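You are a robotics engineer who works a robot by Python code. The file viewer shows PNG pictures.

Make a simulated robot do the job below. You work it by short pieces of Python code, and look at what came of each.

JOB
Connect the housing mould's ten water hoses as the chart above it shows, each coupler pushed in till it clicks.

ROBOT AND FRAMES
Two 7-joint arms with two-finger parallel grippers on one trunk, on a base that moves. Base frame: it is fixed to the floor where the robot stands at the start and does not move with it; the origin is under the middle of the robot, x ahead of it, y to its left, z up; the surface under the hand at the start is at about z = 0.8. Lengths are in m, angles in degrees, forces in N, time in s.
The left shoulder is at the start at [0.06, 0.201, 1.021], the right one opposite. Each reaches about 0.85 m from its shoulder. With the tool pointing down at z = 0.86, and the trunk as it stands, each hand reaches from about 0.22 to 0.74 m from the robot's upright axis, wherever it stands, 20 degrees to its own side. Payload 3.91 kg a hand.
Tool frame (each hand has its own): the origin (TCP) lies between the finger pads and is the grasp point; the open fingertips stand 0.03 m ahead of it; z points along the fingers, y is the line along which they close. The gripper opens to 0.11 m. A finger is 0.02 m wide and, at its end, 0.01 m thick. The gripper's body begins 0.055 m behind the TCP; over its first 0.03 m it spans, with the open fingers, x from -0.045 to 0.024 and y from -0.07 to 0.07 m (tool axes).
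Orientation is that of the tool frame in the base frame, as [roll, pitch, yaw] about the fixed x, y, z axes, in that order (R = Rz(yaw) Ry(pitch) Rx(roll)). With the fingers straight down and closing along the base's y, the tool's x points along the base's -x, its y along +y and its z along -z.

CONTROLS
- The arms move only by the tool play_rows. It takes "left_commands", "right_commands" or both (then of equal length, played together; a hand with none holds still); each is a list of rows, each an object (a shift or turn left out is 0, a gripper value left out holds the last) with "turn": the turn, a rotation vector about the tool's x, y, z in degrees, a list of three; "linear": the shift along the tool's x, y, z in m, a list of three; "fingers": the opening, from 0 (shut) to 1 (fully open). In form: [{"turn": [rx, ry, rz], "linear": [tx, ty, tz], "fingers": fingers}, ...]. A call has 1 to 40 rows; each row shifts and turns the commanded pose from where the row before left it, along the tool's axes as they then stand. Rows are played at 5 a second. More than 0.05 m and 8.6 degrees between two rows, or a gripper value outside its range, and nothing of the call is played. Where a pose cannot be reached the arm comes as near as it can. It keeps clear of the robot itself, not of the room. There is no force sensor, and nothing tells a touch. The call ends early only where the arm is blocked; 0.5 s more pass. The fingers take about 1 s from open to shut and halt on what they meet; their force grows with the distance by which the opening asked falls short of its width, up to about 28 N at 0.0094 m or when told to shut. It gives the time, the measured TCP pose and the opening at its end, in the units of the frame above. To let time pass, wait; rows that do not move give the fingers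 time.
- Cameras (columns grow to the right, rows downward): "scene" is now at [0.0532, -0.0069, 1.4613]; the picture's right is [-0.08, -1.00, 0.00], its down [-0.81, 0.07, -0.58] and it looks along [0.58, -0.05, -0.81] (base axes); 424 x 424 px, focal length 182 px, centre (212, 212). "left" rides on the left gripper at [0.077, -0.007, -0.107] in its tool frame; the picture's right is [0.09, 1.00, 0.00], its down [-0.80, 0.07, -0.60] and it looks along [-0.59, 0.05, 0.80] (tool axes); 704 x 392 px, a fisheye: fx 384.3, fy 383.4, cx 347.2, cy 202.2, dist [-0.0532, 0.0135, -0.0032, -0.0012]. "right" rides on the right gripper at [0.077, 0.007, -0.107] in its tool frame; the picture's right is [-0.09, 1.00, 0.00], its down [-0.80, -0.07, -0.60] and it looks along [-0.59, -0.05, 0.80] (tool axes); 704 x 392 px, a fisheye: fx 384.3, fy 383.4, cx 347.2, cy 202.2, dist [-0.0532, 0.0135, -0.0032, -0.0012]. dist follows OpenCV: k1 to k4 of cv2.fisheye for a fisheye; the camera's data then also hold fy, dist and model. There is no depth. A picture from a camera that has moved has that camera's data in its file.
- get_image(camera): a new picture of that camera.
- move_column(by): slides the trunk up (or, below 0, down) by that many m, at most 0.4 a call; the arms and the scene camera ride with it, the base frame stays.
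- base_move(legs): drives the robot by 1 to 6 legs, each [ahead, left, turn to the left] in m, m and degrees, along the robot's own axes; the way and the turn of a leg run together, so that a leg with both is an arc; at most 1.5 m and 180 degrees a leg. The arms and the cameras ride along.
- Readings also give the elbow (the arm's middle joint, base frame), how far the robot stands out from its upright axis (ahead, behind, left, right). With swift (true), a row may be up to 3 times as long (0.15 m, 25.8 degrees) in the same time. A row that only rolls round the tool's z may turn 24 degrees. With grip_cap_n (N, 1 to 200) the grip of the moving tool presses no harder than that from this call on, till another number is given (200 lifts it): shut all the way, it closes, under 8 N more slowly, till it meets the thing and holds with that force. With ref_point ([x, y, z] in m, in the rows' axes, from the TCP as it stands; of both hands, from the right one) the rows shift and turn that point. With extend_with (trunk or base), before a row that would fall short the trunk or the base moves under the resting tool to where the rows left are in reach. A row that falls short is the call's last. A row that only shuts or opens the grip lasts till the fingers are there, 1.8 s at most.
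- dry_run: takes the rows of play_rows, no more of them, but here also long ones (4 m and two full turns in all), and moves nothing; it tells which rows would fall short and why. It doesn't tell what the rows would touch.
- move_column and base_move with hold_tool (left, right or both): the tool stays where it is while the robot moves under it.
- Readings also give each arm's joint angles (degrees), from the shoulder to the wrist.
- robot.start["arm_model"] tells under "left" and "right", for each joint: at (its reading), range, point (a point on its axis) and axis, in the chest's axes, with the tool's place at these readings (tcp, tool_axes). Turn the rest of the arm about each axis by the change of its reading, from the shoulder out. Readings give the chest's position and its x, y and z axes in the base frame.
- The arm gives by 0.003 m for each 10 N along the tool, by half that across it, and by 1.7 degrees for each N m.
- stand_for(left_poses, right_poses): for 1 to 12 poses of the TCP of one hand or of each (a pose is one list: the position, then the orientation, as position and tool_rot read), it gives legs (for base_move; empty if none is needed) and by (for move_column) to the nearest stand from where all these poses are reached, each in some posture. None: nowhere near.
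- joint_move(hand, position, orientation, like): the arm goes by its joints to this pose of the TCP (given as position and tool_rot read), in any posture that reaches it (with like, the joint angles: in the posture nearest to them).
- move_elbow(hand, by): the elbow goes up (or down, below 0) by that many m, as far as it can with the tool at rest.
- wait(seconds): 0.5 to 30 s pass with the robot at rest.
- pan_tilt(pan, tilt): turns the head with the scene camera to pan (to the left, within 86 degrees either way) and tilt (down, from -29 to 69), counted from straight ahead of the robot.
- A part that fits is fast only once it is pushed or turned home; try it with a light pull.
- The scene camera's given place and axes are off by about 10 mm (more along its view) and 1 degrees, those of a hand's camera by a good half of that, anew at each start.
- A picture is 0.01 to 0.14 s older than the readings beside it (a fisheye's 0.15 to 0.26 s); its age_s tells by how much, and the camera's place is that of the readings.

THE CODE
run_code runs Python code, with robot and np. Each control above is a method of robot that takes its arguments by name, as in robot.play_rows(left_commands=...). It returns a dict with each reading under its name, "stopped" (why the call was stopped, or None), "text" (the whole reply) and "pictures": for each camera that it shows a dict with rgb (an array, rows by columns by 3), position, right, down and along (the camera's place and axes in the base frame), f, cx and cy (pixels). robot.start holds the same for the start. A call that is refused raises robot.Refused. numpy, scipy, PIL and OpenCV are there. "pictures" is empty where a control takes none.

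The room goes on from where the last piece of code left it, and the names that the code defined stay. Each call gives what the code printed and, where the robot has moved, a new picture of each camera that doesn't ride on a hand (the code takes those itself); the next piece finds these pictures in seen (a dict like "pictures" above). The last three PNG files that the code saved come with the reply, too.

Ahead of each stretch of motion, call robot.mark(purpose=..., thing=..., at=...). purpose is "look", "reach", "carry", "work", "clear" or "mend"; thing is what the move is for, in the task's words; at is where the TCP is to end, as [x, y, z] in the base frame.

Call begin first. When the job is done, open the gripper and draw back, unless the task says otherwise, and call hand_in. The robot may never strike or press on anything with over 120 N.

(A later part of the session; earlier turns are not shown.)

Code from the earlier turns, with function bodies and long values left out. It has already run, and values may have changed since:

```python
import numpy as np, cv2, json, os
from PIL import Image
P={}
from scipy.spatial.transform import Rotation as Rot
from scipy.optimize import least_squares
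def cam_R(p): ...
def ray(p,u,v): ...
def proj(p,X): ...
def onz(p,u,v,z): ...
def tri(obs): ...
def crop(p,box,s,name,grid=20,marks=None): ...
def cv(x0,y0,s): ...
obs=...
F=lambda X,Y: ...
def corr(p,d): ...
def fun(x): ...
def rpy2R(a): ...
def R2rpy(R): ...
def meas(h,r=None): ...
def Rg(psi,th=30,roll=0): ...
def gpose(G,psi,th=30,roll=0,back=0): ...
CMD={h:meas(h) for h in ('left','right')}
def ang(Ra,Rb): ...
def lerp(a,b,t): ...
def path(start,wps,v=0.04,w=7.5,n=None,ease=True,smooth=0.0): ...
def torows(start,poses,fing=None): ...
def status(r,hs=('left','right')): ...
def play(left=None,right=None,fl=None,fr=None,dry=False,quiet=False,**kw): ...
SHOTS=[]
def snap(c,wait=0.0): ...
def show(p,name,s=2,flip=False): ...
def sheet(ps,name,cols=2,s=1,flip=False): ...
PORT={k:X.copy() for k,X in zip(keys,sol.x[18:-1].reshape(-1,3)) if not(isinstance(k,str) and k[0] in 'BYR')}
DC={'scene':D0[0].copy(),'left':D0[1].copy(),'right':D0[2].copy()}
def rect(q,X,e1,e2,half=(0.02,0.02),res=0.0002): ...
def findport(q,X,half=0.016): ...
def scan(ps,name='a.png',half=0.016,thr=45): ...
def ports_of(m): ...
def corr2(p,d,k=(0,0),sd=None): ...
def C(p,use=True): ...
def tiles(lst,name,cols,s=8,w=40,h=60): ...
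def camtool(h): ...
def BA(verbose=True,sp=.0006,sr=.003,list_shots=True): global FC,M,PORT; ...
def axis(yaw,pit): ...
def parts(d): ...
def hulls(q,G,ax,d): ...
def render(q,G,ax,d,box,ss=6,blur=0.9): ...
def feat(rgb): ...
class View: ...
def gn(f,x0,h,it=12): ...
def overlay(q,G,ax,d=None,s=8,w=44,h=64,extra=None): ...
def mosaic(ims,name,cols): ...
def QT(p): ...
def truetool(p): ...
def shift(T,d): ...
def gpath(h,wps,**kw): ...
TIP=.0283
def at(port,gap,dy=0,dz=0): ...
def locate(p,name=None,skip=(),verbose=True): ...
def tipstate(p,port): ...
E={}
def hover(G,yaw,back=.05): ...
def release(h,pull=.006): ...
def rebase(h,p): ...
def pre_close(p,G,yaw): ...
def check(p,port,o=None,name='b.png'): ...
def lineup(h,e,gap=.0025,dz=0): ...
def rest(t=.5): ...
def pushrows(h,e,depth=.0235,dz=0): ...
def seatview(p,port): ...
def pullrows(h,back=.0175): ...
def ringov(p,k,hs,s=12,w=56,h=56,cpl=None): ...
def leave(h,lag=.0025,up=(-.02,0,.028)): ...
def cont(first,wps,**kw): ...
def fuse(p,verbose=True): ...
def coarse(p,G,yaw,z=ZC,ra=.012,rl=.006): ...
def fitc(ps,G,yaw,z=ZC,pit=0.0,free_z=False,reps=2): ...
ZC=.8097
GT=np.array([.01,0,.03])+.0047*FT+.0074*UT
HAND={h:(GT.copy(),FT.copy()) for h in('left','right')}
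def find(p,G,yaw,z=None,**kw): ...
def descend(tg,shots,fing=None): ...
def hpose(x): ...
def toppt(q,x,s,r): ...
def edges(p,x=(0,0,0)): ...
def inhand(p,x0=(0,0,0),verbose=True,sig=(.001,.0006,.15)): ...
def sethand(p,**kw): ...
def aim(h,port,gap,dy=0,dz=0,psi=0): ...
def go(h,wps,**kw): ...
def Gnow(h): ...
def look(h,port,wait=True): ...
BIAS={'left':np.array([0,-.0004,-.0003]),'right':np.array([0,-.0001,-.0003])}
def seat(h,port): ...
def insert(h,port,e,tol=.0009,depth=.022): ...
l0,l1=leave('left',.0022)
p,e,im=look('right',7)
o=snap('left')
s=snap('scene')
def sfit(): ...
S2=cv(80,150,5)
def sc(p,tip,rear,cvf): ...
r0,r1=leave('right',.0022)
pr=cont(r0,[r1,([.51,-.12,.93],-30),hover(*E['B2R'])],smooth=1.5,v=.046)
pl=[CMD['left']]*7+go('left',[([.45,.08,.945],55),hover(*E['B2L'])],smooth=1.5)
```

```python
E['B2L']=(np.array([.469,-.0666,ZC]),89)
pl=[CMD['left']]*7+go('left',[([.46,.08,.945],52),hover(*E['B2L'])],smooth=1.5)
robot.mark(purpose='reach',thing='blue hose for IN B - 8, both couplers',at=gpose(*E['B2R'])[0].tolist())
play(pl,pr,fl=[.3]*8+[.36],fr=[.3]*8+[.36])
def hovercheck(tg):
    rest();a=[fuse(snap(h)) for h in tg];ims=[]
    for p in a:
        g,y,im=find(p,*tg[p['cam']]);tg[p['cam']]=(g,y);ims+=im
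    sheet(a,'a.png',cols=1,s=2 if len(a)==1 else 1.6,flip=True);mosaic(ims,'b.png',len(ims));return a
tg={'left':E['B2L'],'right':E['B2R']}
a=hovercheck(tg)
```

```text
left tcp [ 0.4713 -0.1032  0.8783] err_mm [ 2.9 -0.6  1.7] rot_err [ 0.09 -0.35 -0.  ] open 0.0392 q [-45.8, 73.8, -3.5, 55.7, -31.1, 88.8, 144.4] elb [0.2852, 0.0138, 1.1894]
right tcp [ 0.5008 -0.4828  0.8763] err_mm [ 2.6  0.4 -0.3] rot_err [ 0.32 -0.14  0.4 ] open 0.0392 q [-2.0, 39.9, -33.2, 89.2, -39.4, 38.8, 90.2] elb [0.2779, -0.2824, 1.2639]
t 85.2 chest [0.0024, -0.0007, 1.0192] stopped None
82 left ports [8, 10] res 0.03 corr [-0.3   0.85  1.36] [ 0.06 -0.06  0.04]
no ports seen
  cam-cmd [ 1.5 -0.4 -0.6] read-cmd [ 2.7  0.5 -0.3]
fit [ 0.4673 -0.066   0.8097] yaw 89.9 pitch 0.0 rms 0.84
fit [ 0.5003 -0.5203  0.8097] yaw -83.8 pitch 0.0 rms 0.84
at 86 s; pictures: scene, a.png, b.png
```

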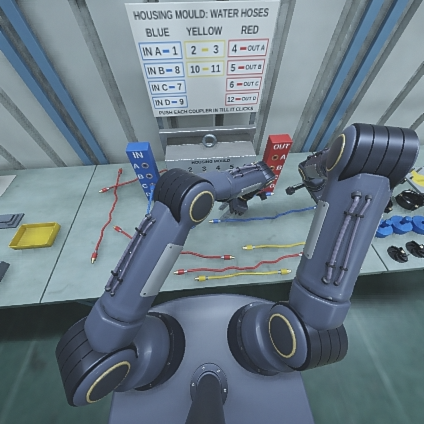

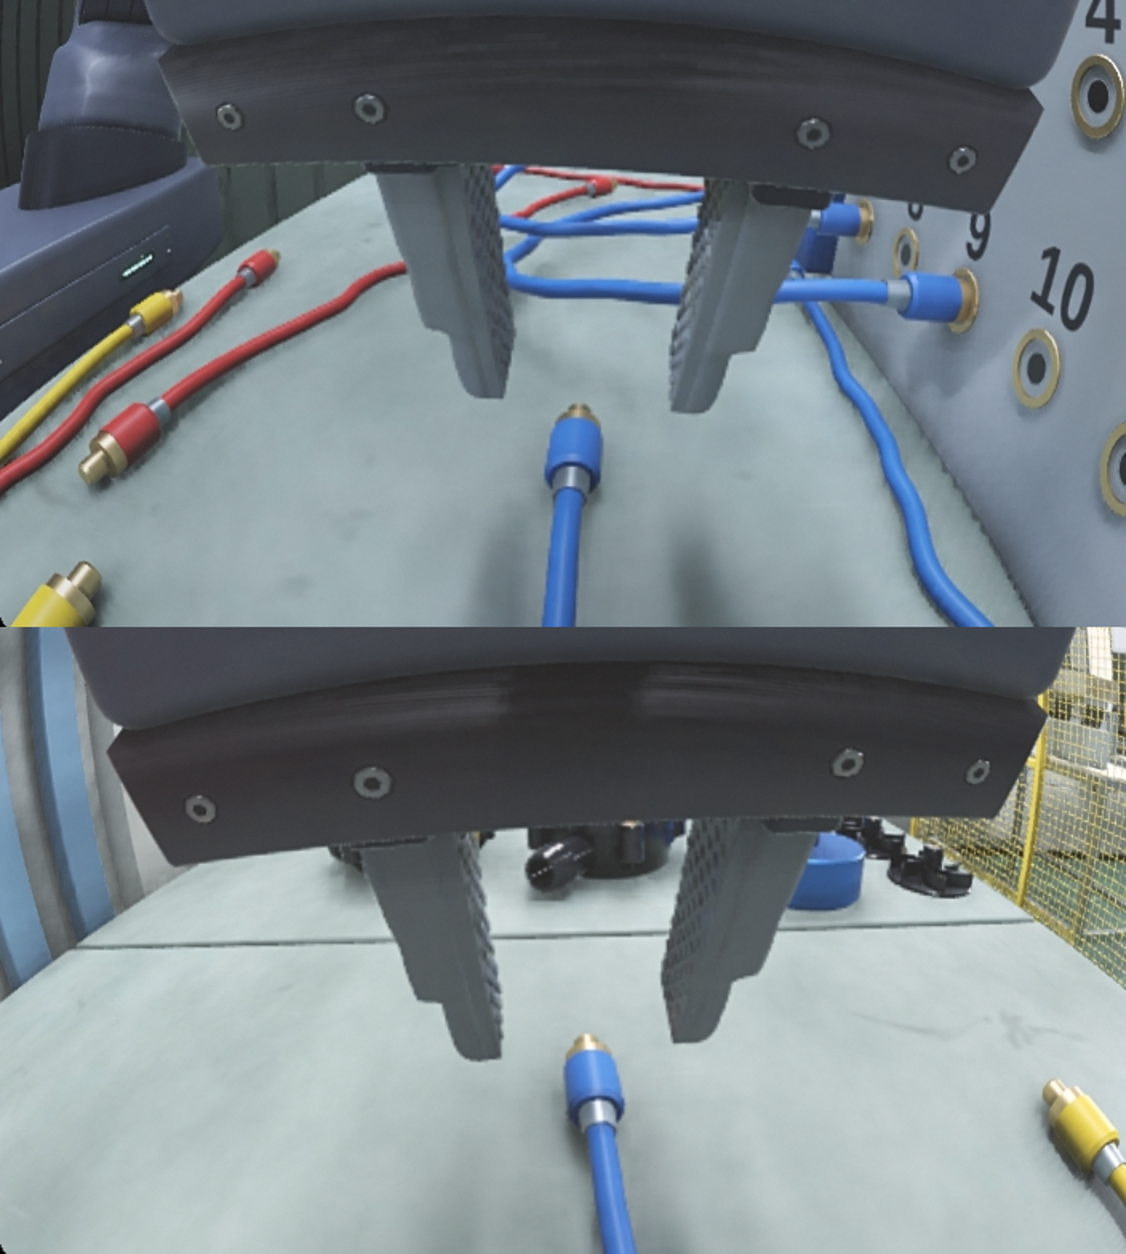

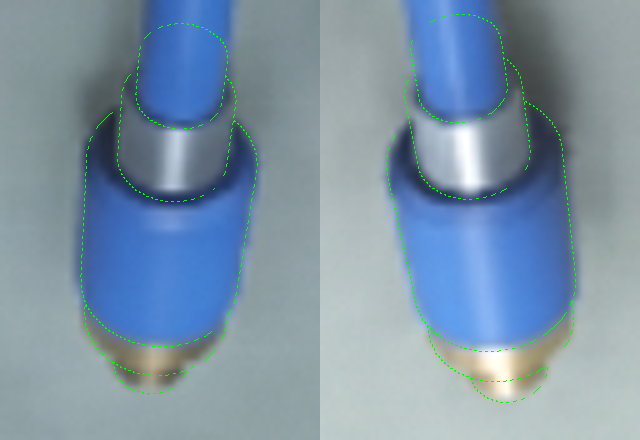

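```python
def grasp(tg,shots,fing=None):
    P_={}
    for p in shots:
        h=p['cam'];g,y=tg[h];rebase(h,p);P_[h]=gpath(h,[(g,y)],v=.02)
    play(**P_,fl=fing,fr=fing,quiet=True);rest()
    ims=[];Q={}
    for h in P_:
        p=fuse(snap(h));T=truetool(p);g,y,im=fitc([p],*tg[h],z=tg[h][0][2]);e=g-(T[0]+T[1]@GT);ax=axis(np.radians(y),0);lat=np.array([-ax[1],ax[0],0])
        x,im=inhand(p,(0,e[2]*.6,0));ims.append(im)
        print(h,'coupler - grip: along %.1f across %.1f up %.1f'%(e@ax*1e3,e@lat*1e3,e[2]*1e3))
        if abs(x[0])>.004 or abs(e@lat)>.005: print('NOT closing');mosaic(ims,'b.png',len(ims));return None
        Q[h]=[shift(CMD[h],ax*x[0]+lat*(e@lat)+[0,0,min(x[1],.0003)])]*5
    play(**Q,fl=0,fr=0,quiet=True)
    out=[snap(h) for h in P_]
    for p in out: ims.append(sethand(p))
    mosaic(ims,'b.png',len(ims));return out
a=grasp(tg,a)
```

```text
no ports seen
  cam-cmd [ 0.4  1.2 -3. ] read-cmd [ 1.4  2.2 -2. ]
fit [ 0.4682 -0.0675  0.8097] yaw 89.6 pitch 0.0 rms 1.04
left 84 edges 139.2 189.6 along -0.7 up 0.6 pitch 0.1 tipup 0.7 open 0.0391
left coupler - grip: along -2.5 across -0.4 up 1.9
no ports seen
  cam-cmd [-0.3 -1.  -0.2] read-cmd [-0.2 -0.2 -1.2]
fit [ 0.5016 -0.5205  0.8097] yaw -84.2 pitch 0.0 rms 1.11
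right 85 edges 125.7 178.0 along -0.4 up -0.0 pitch -1.3 tipup -0.7 open 0.0392
right coupler - grip: along -0.2 across 1.5 up 0.4
left 86 edges 139.8 189.7 along 0.3 up 0.2 pitch 0.1 tipup 0.2 open 0.0152
right 87 edges 127.9 179.4 along 0.3 up 0.2 pitch -1.6 tipup -0.6 open 0.0151
at 89 s; pictures: scene, b.png
```

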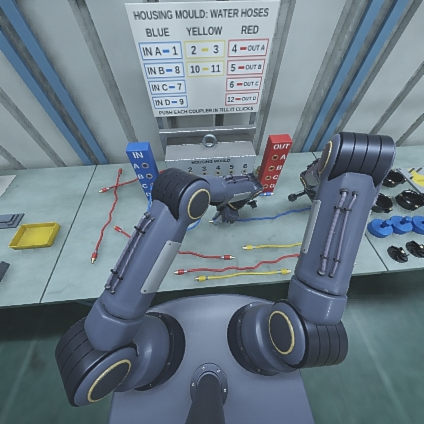

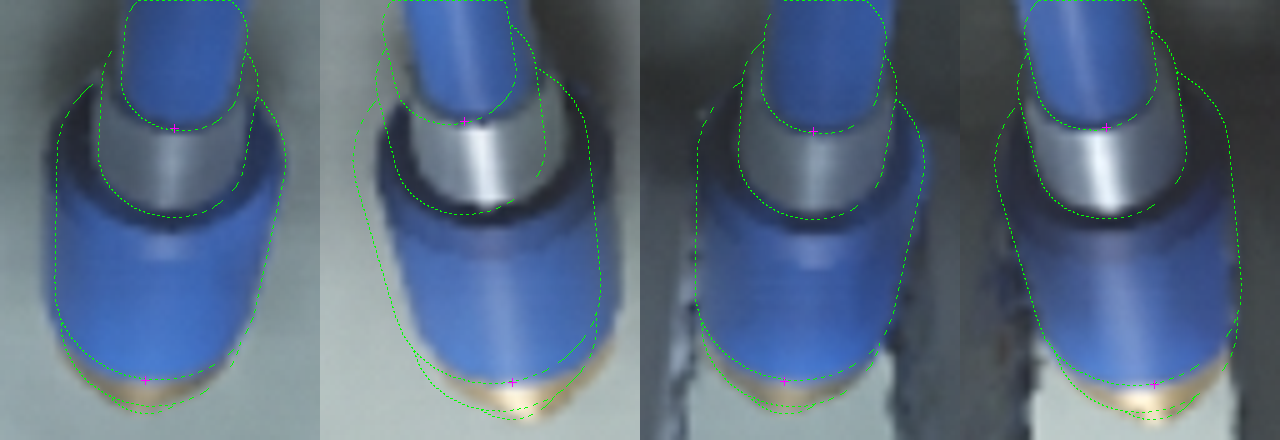

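```python
def W2(w): return (w[0]+w[1]@GT,w[1]) if isinstance(w[1],np.ndarray) else (np.array(w[0],float),Rg(*w[1:]))
def both(wl,wr,v=.04,w=7.5,smooth=1.0,start=None):
    st=start or CMD
    Ls=[W2(st['left'])]+[W2(x) for x in wl];Rs=[W2(st['right'])]+[W2(x) for x in wr]
    cost=[max(max(np.linalg.norm(A[i+1][0]-A[i][0])/v,ang(A[i][1],A[i+1][1])/w) for A in(Ls,Rs)) for i in range(len(wl))]
    cost=np.maximum(cost,1.0);cum=np.r_[0,np.cumsum(cost)];T=cum[-1];N=int(np.ceil(T+1));sp=np.ones(N);sp[0]=sp[-1]=.5;ss=np.cumsum(sp)/sp.sum()*T
    def at_(A,s):
        s=min(max(s,0),T);i=min(np.searchsorted(cum,s,side='right')-1,len(cost)-1);return lerp(A[i],A[i+1],(s-cum[i])/cost[i])
    out=[]
    for A in(Ls,Rs):
        o=[]
        for s in ss:
            k=min(smooth,s,T-s);b=at_(A,s);o.append(lerp(b,lerp(at_(A,s-k),at_(A,s+k),.5),.5))
        out.append(o)
    print('rows',N,'gap',np.round([np.linalg.norm(l[0]-r[0]) for l,r in zip(*out)],3))
    return [[(p-R@GT,R) for p,R in o] for o in out]
robot.mark(purpose='carry',thing='blue hose to IN B and port 8',at=aim('left','IB',.012)[0].tolist())
gl,gr=Gnow('left'),Gnow('right')
pl,pr=both([(gl+[0,-.006,.04],88),([.46,0,.95],72),([.49,.15,.975],30),aim('left','IB',.04,dz=.004),aim('left','IB',.012)],
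           [(gr+[0,.008,.04],-82),([.48,-.41,.95],-70),([.49,-.18,.96],-38),([.515,-.06,.93],-12),([.52,-.045,.92],-8)])
play(pl,pr)
p,e,im=look('left','IB');o=snap('right');locate(o);im2=sethand(o)
sheet([p,o],'a.png',cols=1,s=1.6,flip=True);mosaic([im],'b.png',1)
```

```text
rows 17 gap [0.448 0.438 0.429 0.421 0.412 0.401 0.388 0.374 0.361 0.348 0.333 0.315 0.295 0.275 0.256 0.24  0.235]
left tcp [0.5545 0.1851 0.9741] err_mm [-3.3  2.  -1.8] rot_err [ 0.   -0.07  0.3 ] open 0.0152 q [-5.6, 25.4, 4.3, 101.5, -47.2, 33.3, 39.7] elb [0.2039, 0.2953, 1.3122]
right tcp [ 0.5111 -0.041   0.9421] err_mm [ 2.   2.5 -1.5] rot_err [-0.2   0.43 -0.25] open 0.0151 q [-37.0, 36.5, -9.8, 103.7, -53.7, 36.3, 76.0] elb [0.2187, -0.1817, 1.3164]
t 93.0 chest [0.0015, 0.0018, 1.0189] stopped None
88 left ports [1, 2, 3, 8, 10] res 0.18 corr [ 1.02  0.24 -1.28] [-0.18 -0.1   0.08]
left 88 edges 135.8 190.5 along 0.2 up 0.2 pitch 4.0 tipup 2.1 open 0.0152
left tip - port IB mm [-15.79   1.84  -0.47] yaw 0.38 pitch 4.05
89 right ports [8, 11, 12, 'OD', 'OC'] res 0.07 corr [-0.93  1.61  1.18] [ 0.05 -0.03 -0.11]
right 89 edges 128.3 179.9 along 0.5 up 0.3 pitch -1.5 tipup -0.4 open 0.0151
at 94 s; pictures: scene, a.png, b.png
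```

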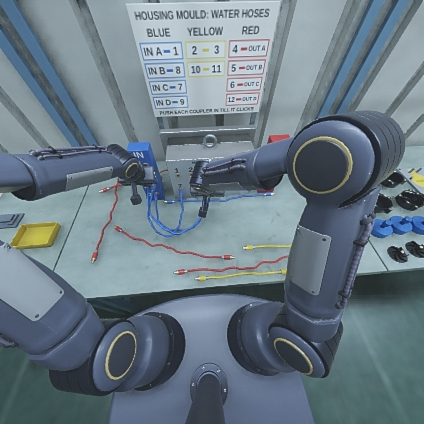

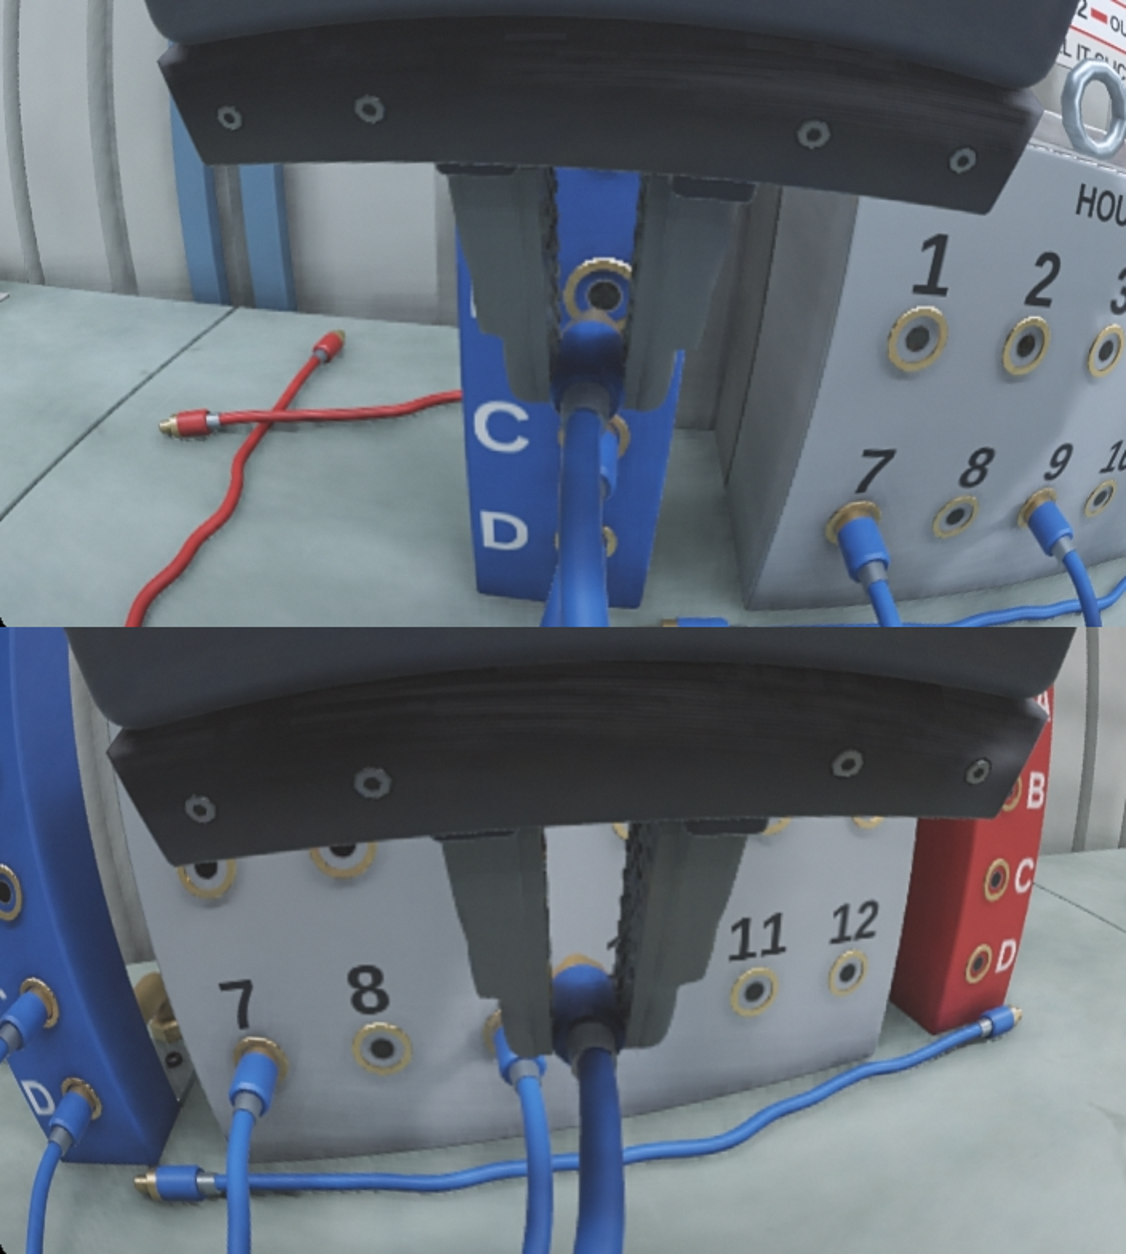

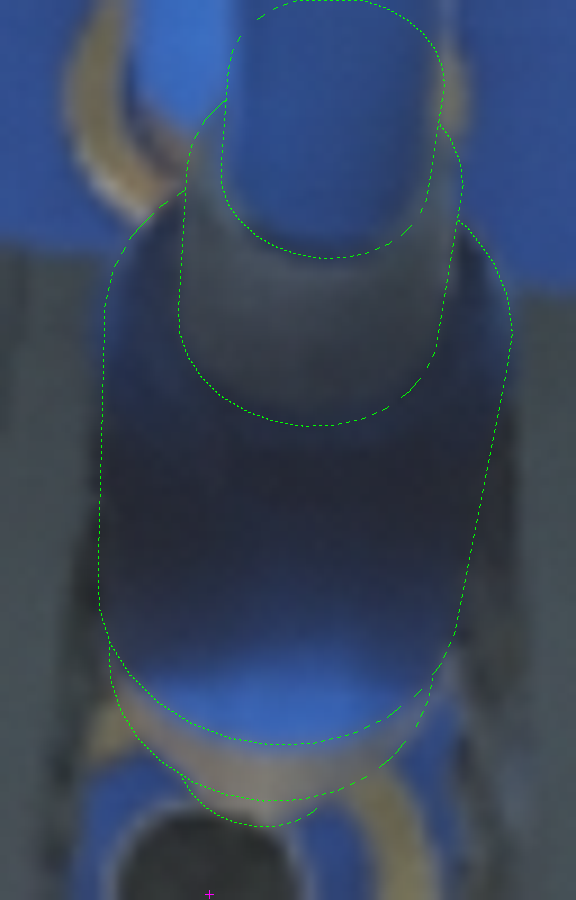

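```python
AXW={}
_ts=tipstate
def tipstate(p,port):
    e,G,A=_ts(p,port);AXW[p['cam']]=A;return e,G,A
def lineup(h,e,gap=.0025,dz=0):
    T=CMD[h];dx=-gap-e[0];A=AXW[h];g,ax=HAND[h];tp=g+TIP*ax
    pit=np.degrees(np.arcsin(A[2]));th=np.degrees(np.arcsin(T[1][0,2]))
    pit=min(pit,th-26) if abs(pit)>1.2 else 0
    R=Rot.from_rotvec([0,np.radians(pit),0]).as_matrix()@T[1]
    T2=(T[0]+T[1]@tp-R@tp+[0,-e[1],-e[2]+dz],R)
    if dx>.004: return [shift(T2,[dx*.55,0,0]),shift(T2,[dx,0,0])]
    return [shift(T2,[dx,0,0])]
e,_,_=tipstate(p,'IB')
robot.mark(purpose='work',thing='blue coupler into IN B',at=aim('left','IB',-.012)[0].tolist())
insert('left','IB',e)
```

```text
left tip - port IB mm [-15.79   1.84  -0.47] yaw 0.38 pitch 4.05
90 left ports [1, 2, 8, 10] res 0.11 corr [ 0.06  0.25 -0.65] [-0.09 -0.06  0.07]
left 90 edges 135.9 190.5 along 0.2 up 0.2 pitch 4.0 tipup 2.1 open 0.0152
left tip - port IB mm [-0.92 -1.78 -1.17] yaw 0.34 pitch -0.02
91 left ports [1, 2, 8, 10] res 0.1 corr [ 0.05 -0.29  0.18] [-0.05 -0.08  0.04]
left 91 edges 135.6 190.5 along 0.2 up 0.1 pitch 4.2 tipup 2.2 open 0.0152
left tip - port IB mm [-1.84  0.05  0.07] yaw 0.36 pitch 0.21
left 92 edges 135.1 190.8 along 0.2 up 0.2 pitch 4.9 tipup 2.6 open 0.0152
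left tip - port IB mm [14.53 -0.33 -1.61] yaw 0.18 pitch -0.93
lag 7.5
left 93 edges 135.0 190.7 along 0.2 up 0.2 pitch 4.9 tipup 2.6 open 0.0152
left tip - port IB mm [14.42 -0.32 -1.34] yaw 0.18 pitch 0.19
moved under the pull -0.1 mm
at 99 s; pictures: scene, b.png
```

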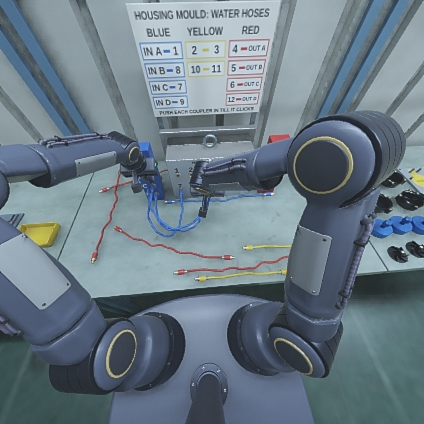

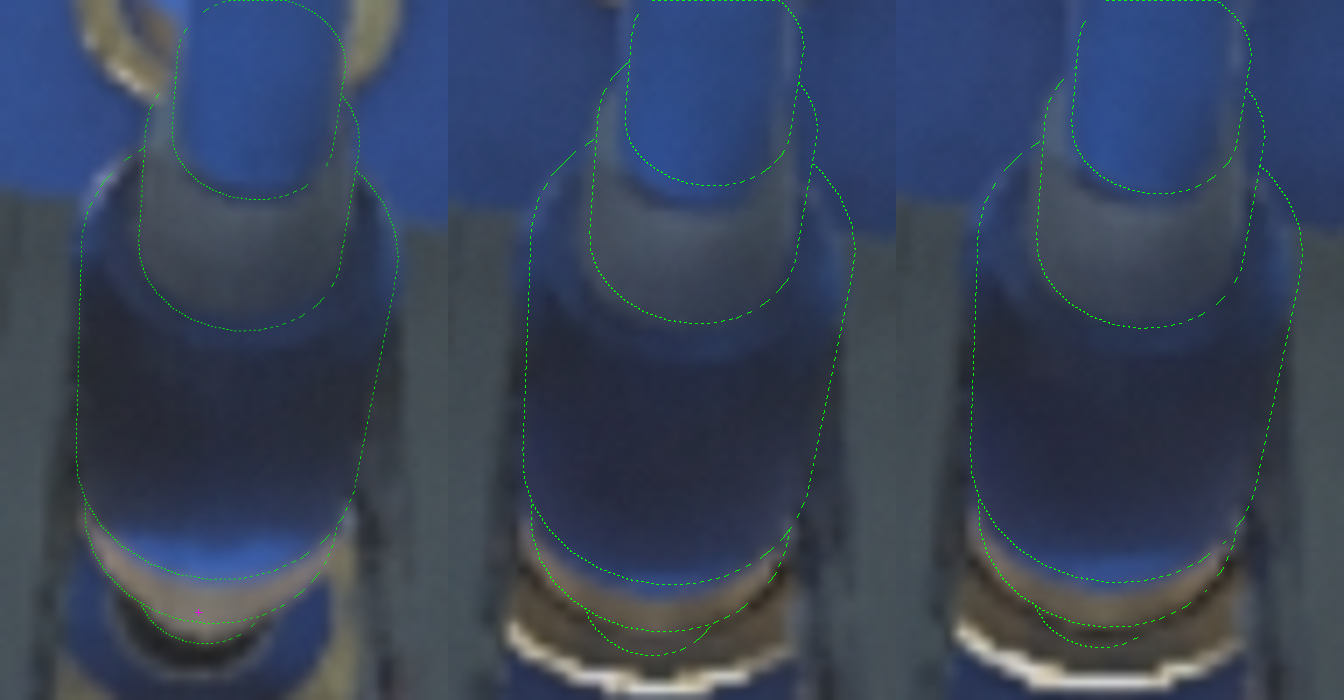

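```python
BIAS['left']=np.array([0,-.0003,-.0007])
robot.mark(purpose='carry',thing='blue coupler to port 8; left hand clears IN B',at=aim('right',8,.012)[0].tolist())
rebase('right',o)
l0,l1=leave('left',.0022)
pl=cont(l0,[l1,([.50,.22,.995],15)],smooth=1)
pr=[CMD['right']]*3+go('right',[aim('right',8,.04,0,.04),aim('right',8,.024,0,.004),aim('right',8,.012)],smooth=.7,v=.03)
play(pl,pr,fl=.3,quiet=True)
p,e,im=look('right',8);o=snap('left');locate(o)
sheet([o,p],'a.png',cols=1,s=1.6,flip=True);mosaic([im],'b.png',1)
```

```text
94 right ports [10, 11, 12] res 0.08 corr [0.18 0.85 0.57] [ 0.06 -0.01 -0.07]
right 94 edges 128.2 180.0 along 0.5 up 0.3 pitch -1.3 tipup -0.3 open 0.0151
right tip - port 8 mm [-11.28  -1.03   0.17] yaw 0.01 pitch 0.57
95 left ports [1, 2] res 0.04 corr [0.16 0.22 0.04] [-0.02 -0.01  0.04]
at 102 s; pictures: scene, a.png, b.png
```

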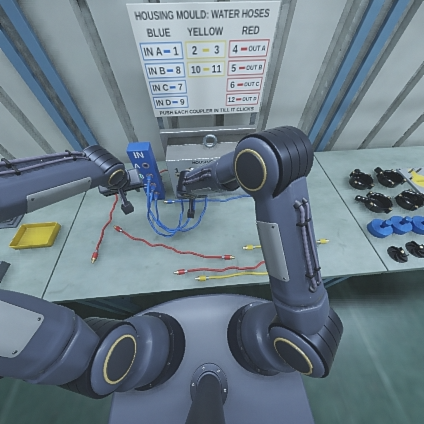

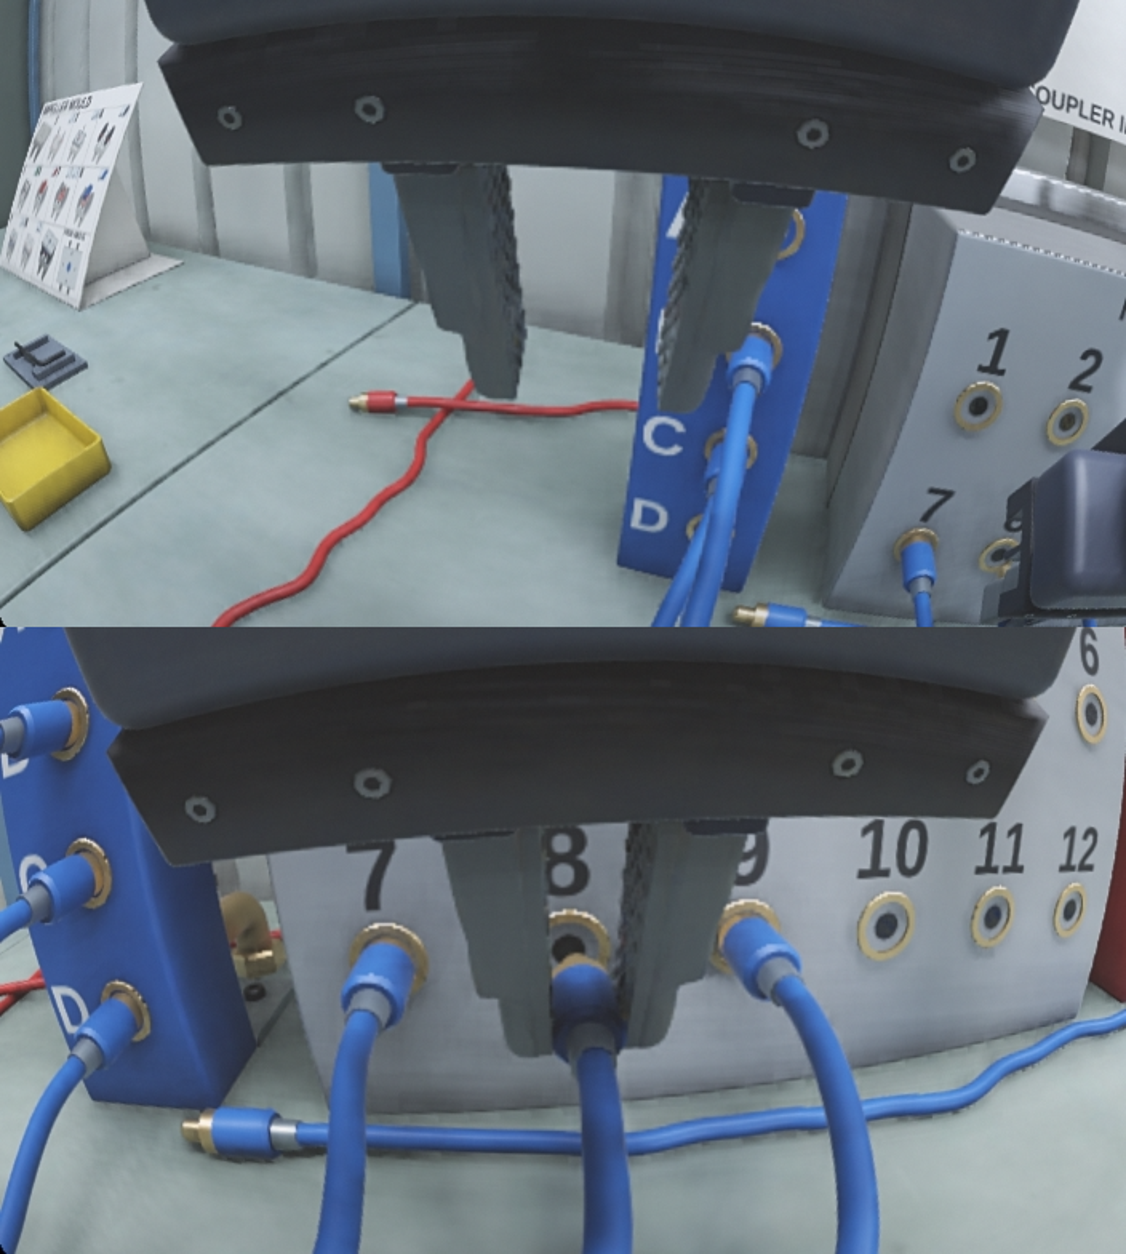

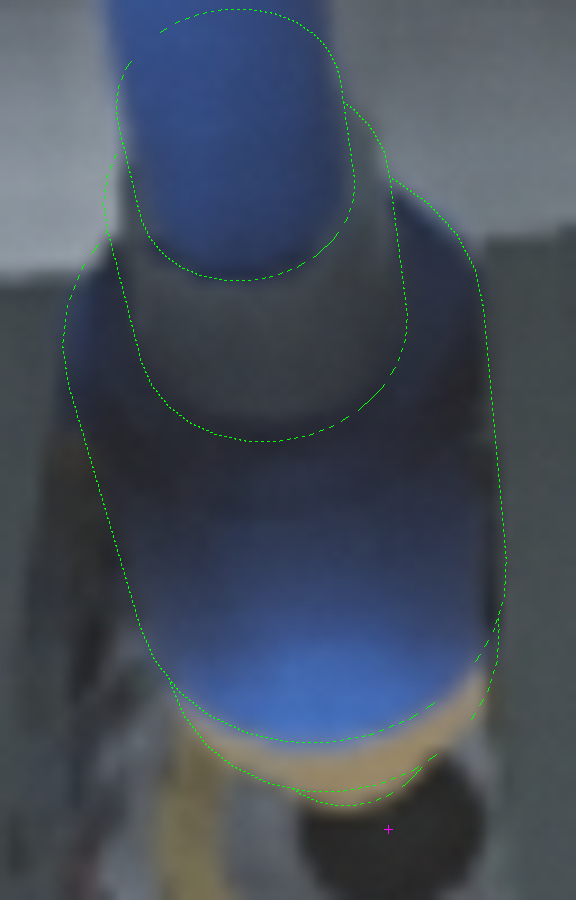

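```python
robot.mark(purpose='work',thing='blue coupler into port 8',at=aim('right',8,-.012)[0].tolist())
insert('right',8,e)
def topview(ps,x=(.2,.66),y=(-.6,.5),z=.8055,res=.0008,name='a.png',marks=()):
    xs=np.arange(x[1],x[0],-res);ys=np.arange(y[1],y[0],-res)
    Wd=np.stack(list(np.meshgrid(xs,ys,indexing='ij'))+[np.full((len(xs),len(ys)),z)],-1);ims=[]
    for p in ps:
        q=C(p);uv=proj(q,Wd).astype(np.float32);im=cv2.remap(q['rgb'],uv[...,0],uv[...,1],cv2.INTER_CUBIC)
        for gx in np.arange(np.ceil(x[0]*20)/20,x[1],.05):
            for gy in np.arange(np.ceil(y[0]*20)/20,y[1],.05):
                c=(int((y[1]-gy)/res),int((x[1]-gx)/res));cv2.circle(im,c,1,(255,0,255),-1)
        for gx in np.arange(np.ceil(x[0]*20)/20,x[1],.05): cv2.putText(im,'%.2f'%gx,(2,int((x[1]-gx)/res)+4),0,.4,(255,0,255))
        for gy in np.arange(np.ceil(y[0]*20)/20,y[1],.05): cv2.putText(im,'%.2f'%gy,(int((y[1]-gy)/res)-15,12),0,.4,(255,0,255))
        ims.append(im)
    Image.fromarray(np.vstack(ims)).save(name)
topview([SHOTS[89],SHOTS[2]],x=(.5,.7),y=(-.42,.2),res=.0005,z=.8015)
```

```text
96 right ports [10, 11, 12] res 0.08 corr [-1.03  0.1   0.36] [ 0.01  0.   -0.22]
right 96 edges 128.3 180.0 along 0.5 up 0.3 pitch -1.4 tipup -0.3 open 0.0151
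right tip - port 8 mm [-1.78 -0.65 -0.05] yaw -0.13 pitch 0.49
right 97 edges 128.1 180.0 along 0.5 up 0.3 pitch -1.2 tipup -0.3 open 0.0151
right tip - port 8 mm [11.1  -0.11  0.22] yaw -0.28 pitch -0.68
lag 10.9
right 98 edges 128.0 179.9 along 0.5 up 0.3 pitch -1.2 tipup -0.3 open 0.0151
right tip - port 8 mm [10.41  0.22  0.62] yaw -0.10 pitch 0.63
moved under the pull -0.7 mm
at 106 s; pictures: scene, b.png, a.png
```

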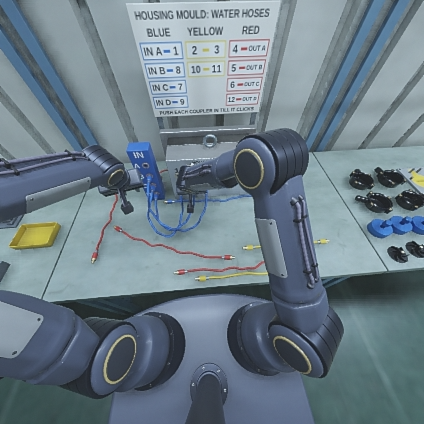

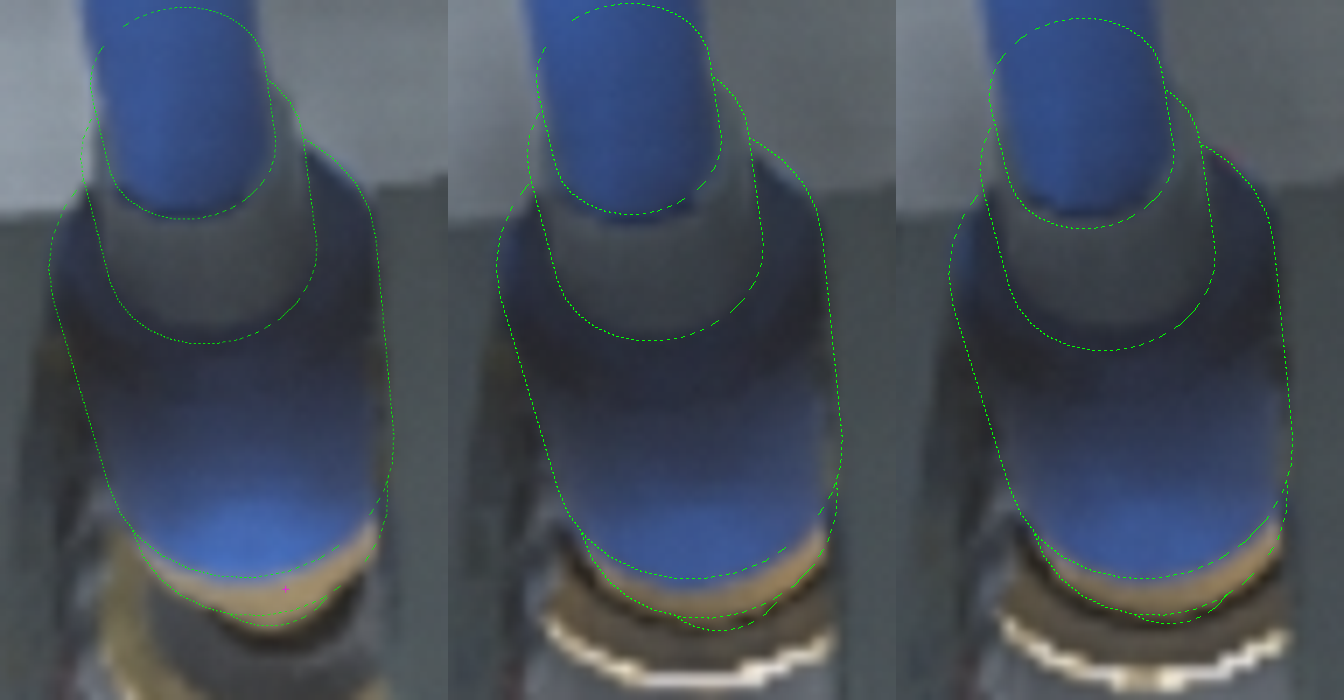

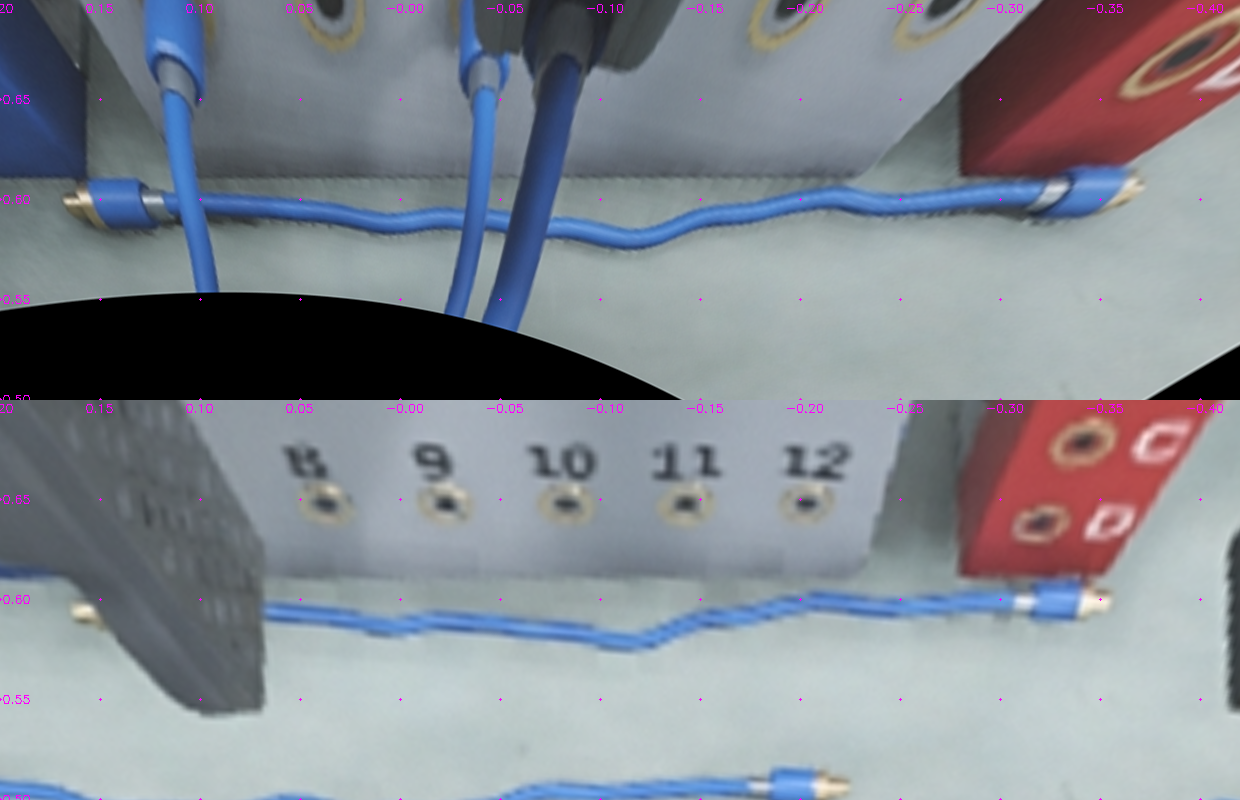

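```python
LC=np.array([.0094,0,.0296])
def cpose(X,psi=0,th=38,back=0):
    R=Rg(psi,th);return (np.array(X,float)-R@LC-back*R[:,2],R)
robot.mark(purpose='reach',thing='last blue hose, to rake it off the mould',at=cpose([.606,-.256,.8035])[0].tolist())
o=SHOTS[-1];T=truetool(o);CMD['right']=(T[0]-[.0028,0,0],CMD['right'][1])
r0,r1=leave('right',.0028)
pr=cont(r0,[r1,([.545,-.10,.915],0,32),cpose([.606,-.256,.8035],back=.085),cpose([.606,-.256,.8035],back=.035)],smooth=1)
play(right=pr,fr=[.3]*7+[0])
rest();p=fuse(snap('right'));T=truetool(p);print('corner',T[0]+T[1]@LC,'want',cpose([.606,-.256,.8035],back=.035)[0]+T[1]@LC)
show(p,'a.png',flip=True)
```

```text
right tcp [ 0.5743 -0.2558  0.86  ] err_mm [ 0.7  0.2 -0.2] rot_err [-0.08 -0.3   0.14] open 0.0001 q [-24.2, 45.2, -43.1, 106.4, -68.9, -13.3, 67.6] elb [0.279, -0.1907, 1.2798]
t 109.7 chest [0.0017, 0.0006, 1.02] stopped None
99 right ports [10, 11, 12, 'OD'] res 0.12 corr [-1.02  0.34  0.47] [ 0.03 -0.   -0.13]
corner [ 0.5861 -0.2554  0.8319] want [ 0.5846 -0.2559  0.8311]
at 110 s; pictures: scene, a.png
```

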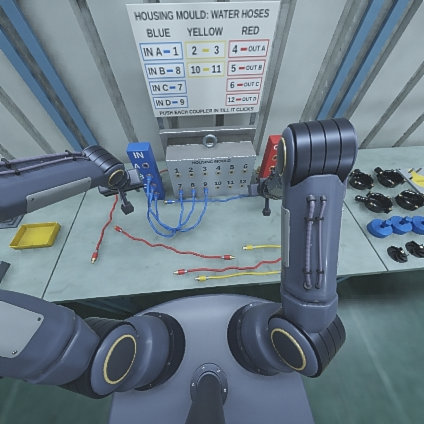

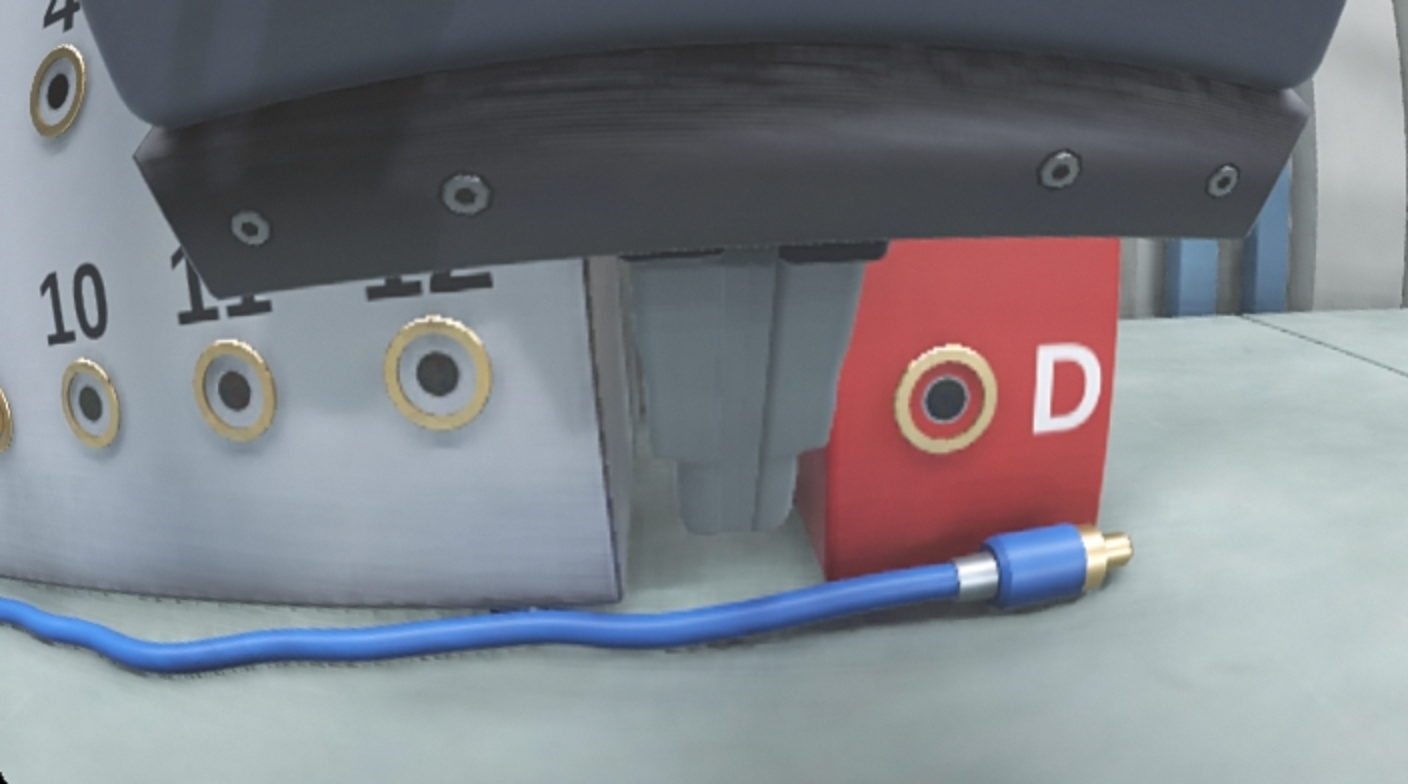

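```python
for h,i in(('x',0),):
    q=C(p);print(onz(q,704-700/2,392-622/2,.8055),onz(q,704-620/2,392-600/2,.8015),onz(q,704-828/2,392-578/2,.8015))
rebase('right',p)
robot.mark(purpose='work',thing='last blue hose, rake it off the mould',at=cpose([.485,-.25,.804])[0].tolist())
d1=path(CMD['right'],[cpose([.607,-.2555,.804])],v=.015)
d2=path(d1[-1],[cpose([.58,-.2555,.8035]),cpose([.485,-.25,.8035])],v=.022)
d3=path(d2[-1],[cpose([.488,-.25,.835])],v=.02)
play(right=d1+[d1[-1]]+d2+d3)
rest();p=fuse(snap('right'));show(p,'a.png',flip=True)
s=snap('scene');topview([s],x=(.3,.66),y=(-.6,.3),name='b.png')
```

```text
[ 0.5964 -0.2473  0.8055] [ 0.6144 -0.2288  0.8015] [ 0.6168 -0.2793  0.8015]
right tcp [ 0.4771 -0.2518  0.8628] err_mm [-0.1 -1.8 -1.3] rot_err [-0.08 -0.2   0.14] open 0.0001 q [-38.7, 44.2, -59.7, 126.6, -50.1, -26.2, 50.2] elb [0.2428, -0.1476, 1.3]
t 113.6 chest [0.0016, 0.0008, 1.0196] stopped None
100 right ports [2, 3, 10, 11, 12, 'OD'] res 0.08 corr [-0.04  0.62  1.35] [ 0.07 -0.04  0.03]
at 114 s; pictures: scene, a.png, b.png
```

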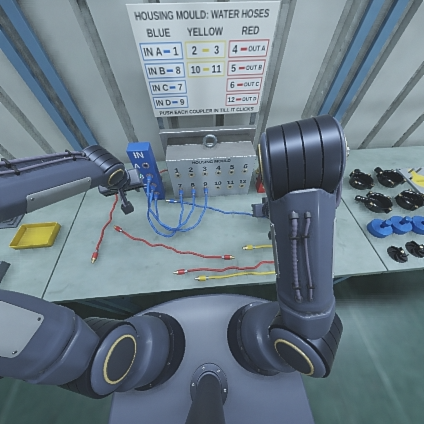

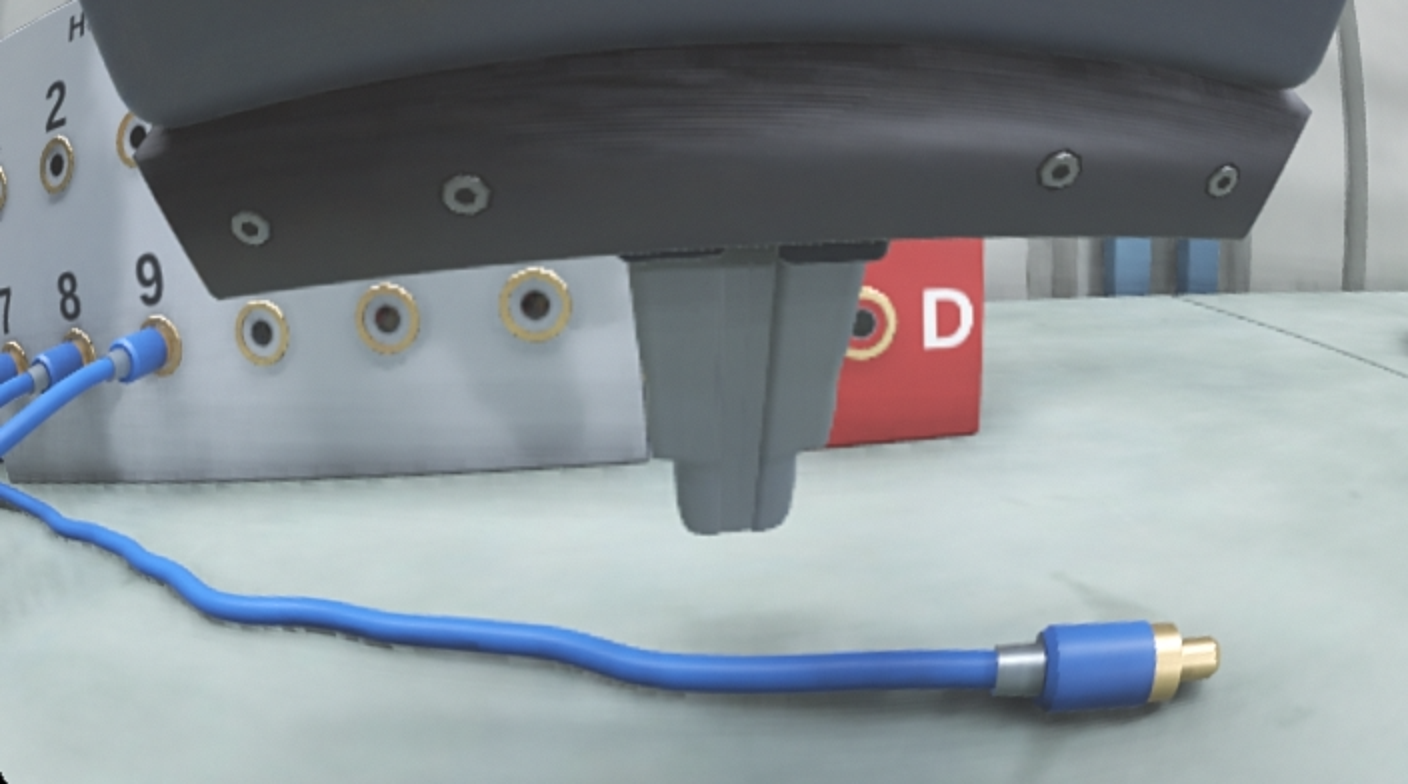

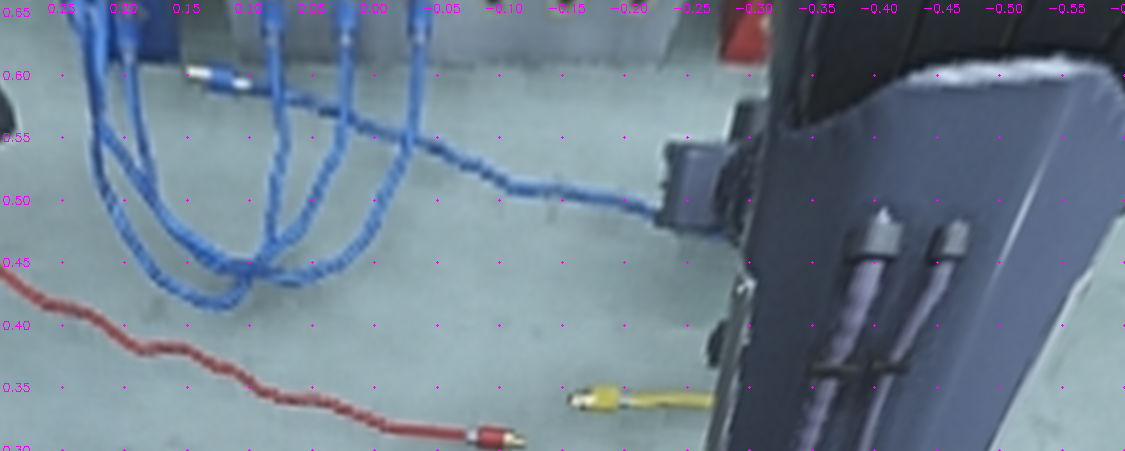

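```python
G=onz(C(p),704-1100/2,392-665/2,ZC)
g,y,im=find(p,G,-92);mosaic(im,'b.png',1)
tg={'right':(g,y)}
pr=go('right',[([.475,-.27,.865],-35,32),hover(g,y)],smooth=1)
rest_=cont([pr[-1]],[(g,y),(g+[0,-.02,.025],y),([.42,-.60,.85],-95)],v=.045)[1:]
_=play(right=pr+rest_,dry=True)
```

```text
fit [ 0.4608 -0.3155  0.8097] yaw -107.0 pitch 0.0 rms 0.86
every row is in reach
at 114 s; pictures: scene, b.png
```

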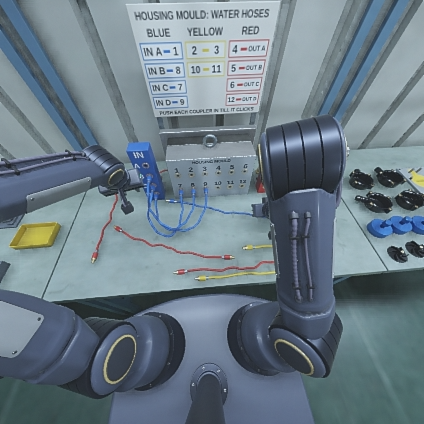

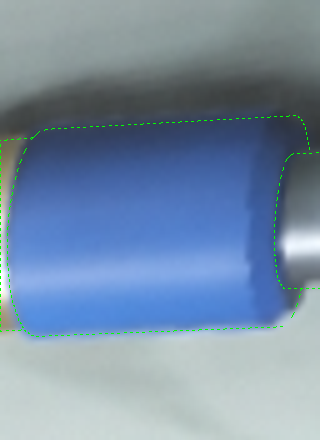

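```python
rebase('right',p)
pr=go('right',[([.475,-.27,.865],-35,32),hover(g,y)],smooth=1)
robot.mark(purpose='reach',thing='last blue hose, right coupler',at=gpose(g,y)[0].tolist())
play(right=pr,fr=.36)
a=hovercheck(tg)
```

```text
right tcp [ 0.4705 -0.281   0.8752] err_mm [-0.9  0.  -1.4] rot_err [-0.03 -0.08 -0.44] open 0.0403 q [-41.4, 59.6, -60.1, 94.7, -0.7, 53.5, 105.8] elb [0.2791, -0.0774, 1.2484]
t 117.6 chest [0.0019, 0.0009, 1.0201] stopped None
102 right ports ['OD'] res 0.03 corr [1.46 0.38 0.69] [-0.   -0.06  0.04]
  cam-cmd [-1.1 -0.4 -1.7] read-cmd [-0.8  0.2 -1.3]
fit [ 0.4596 -0.3158  0.8097] yaw -106.1 pitch 0.0 rms 0.84
at 118 s; pictures: scene, a.png, b.png
```

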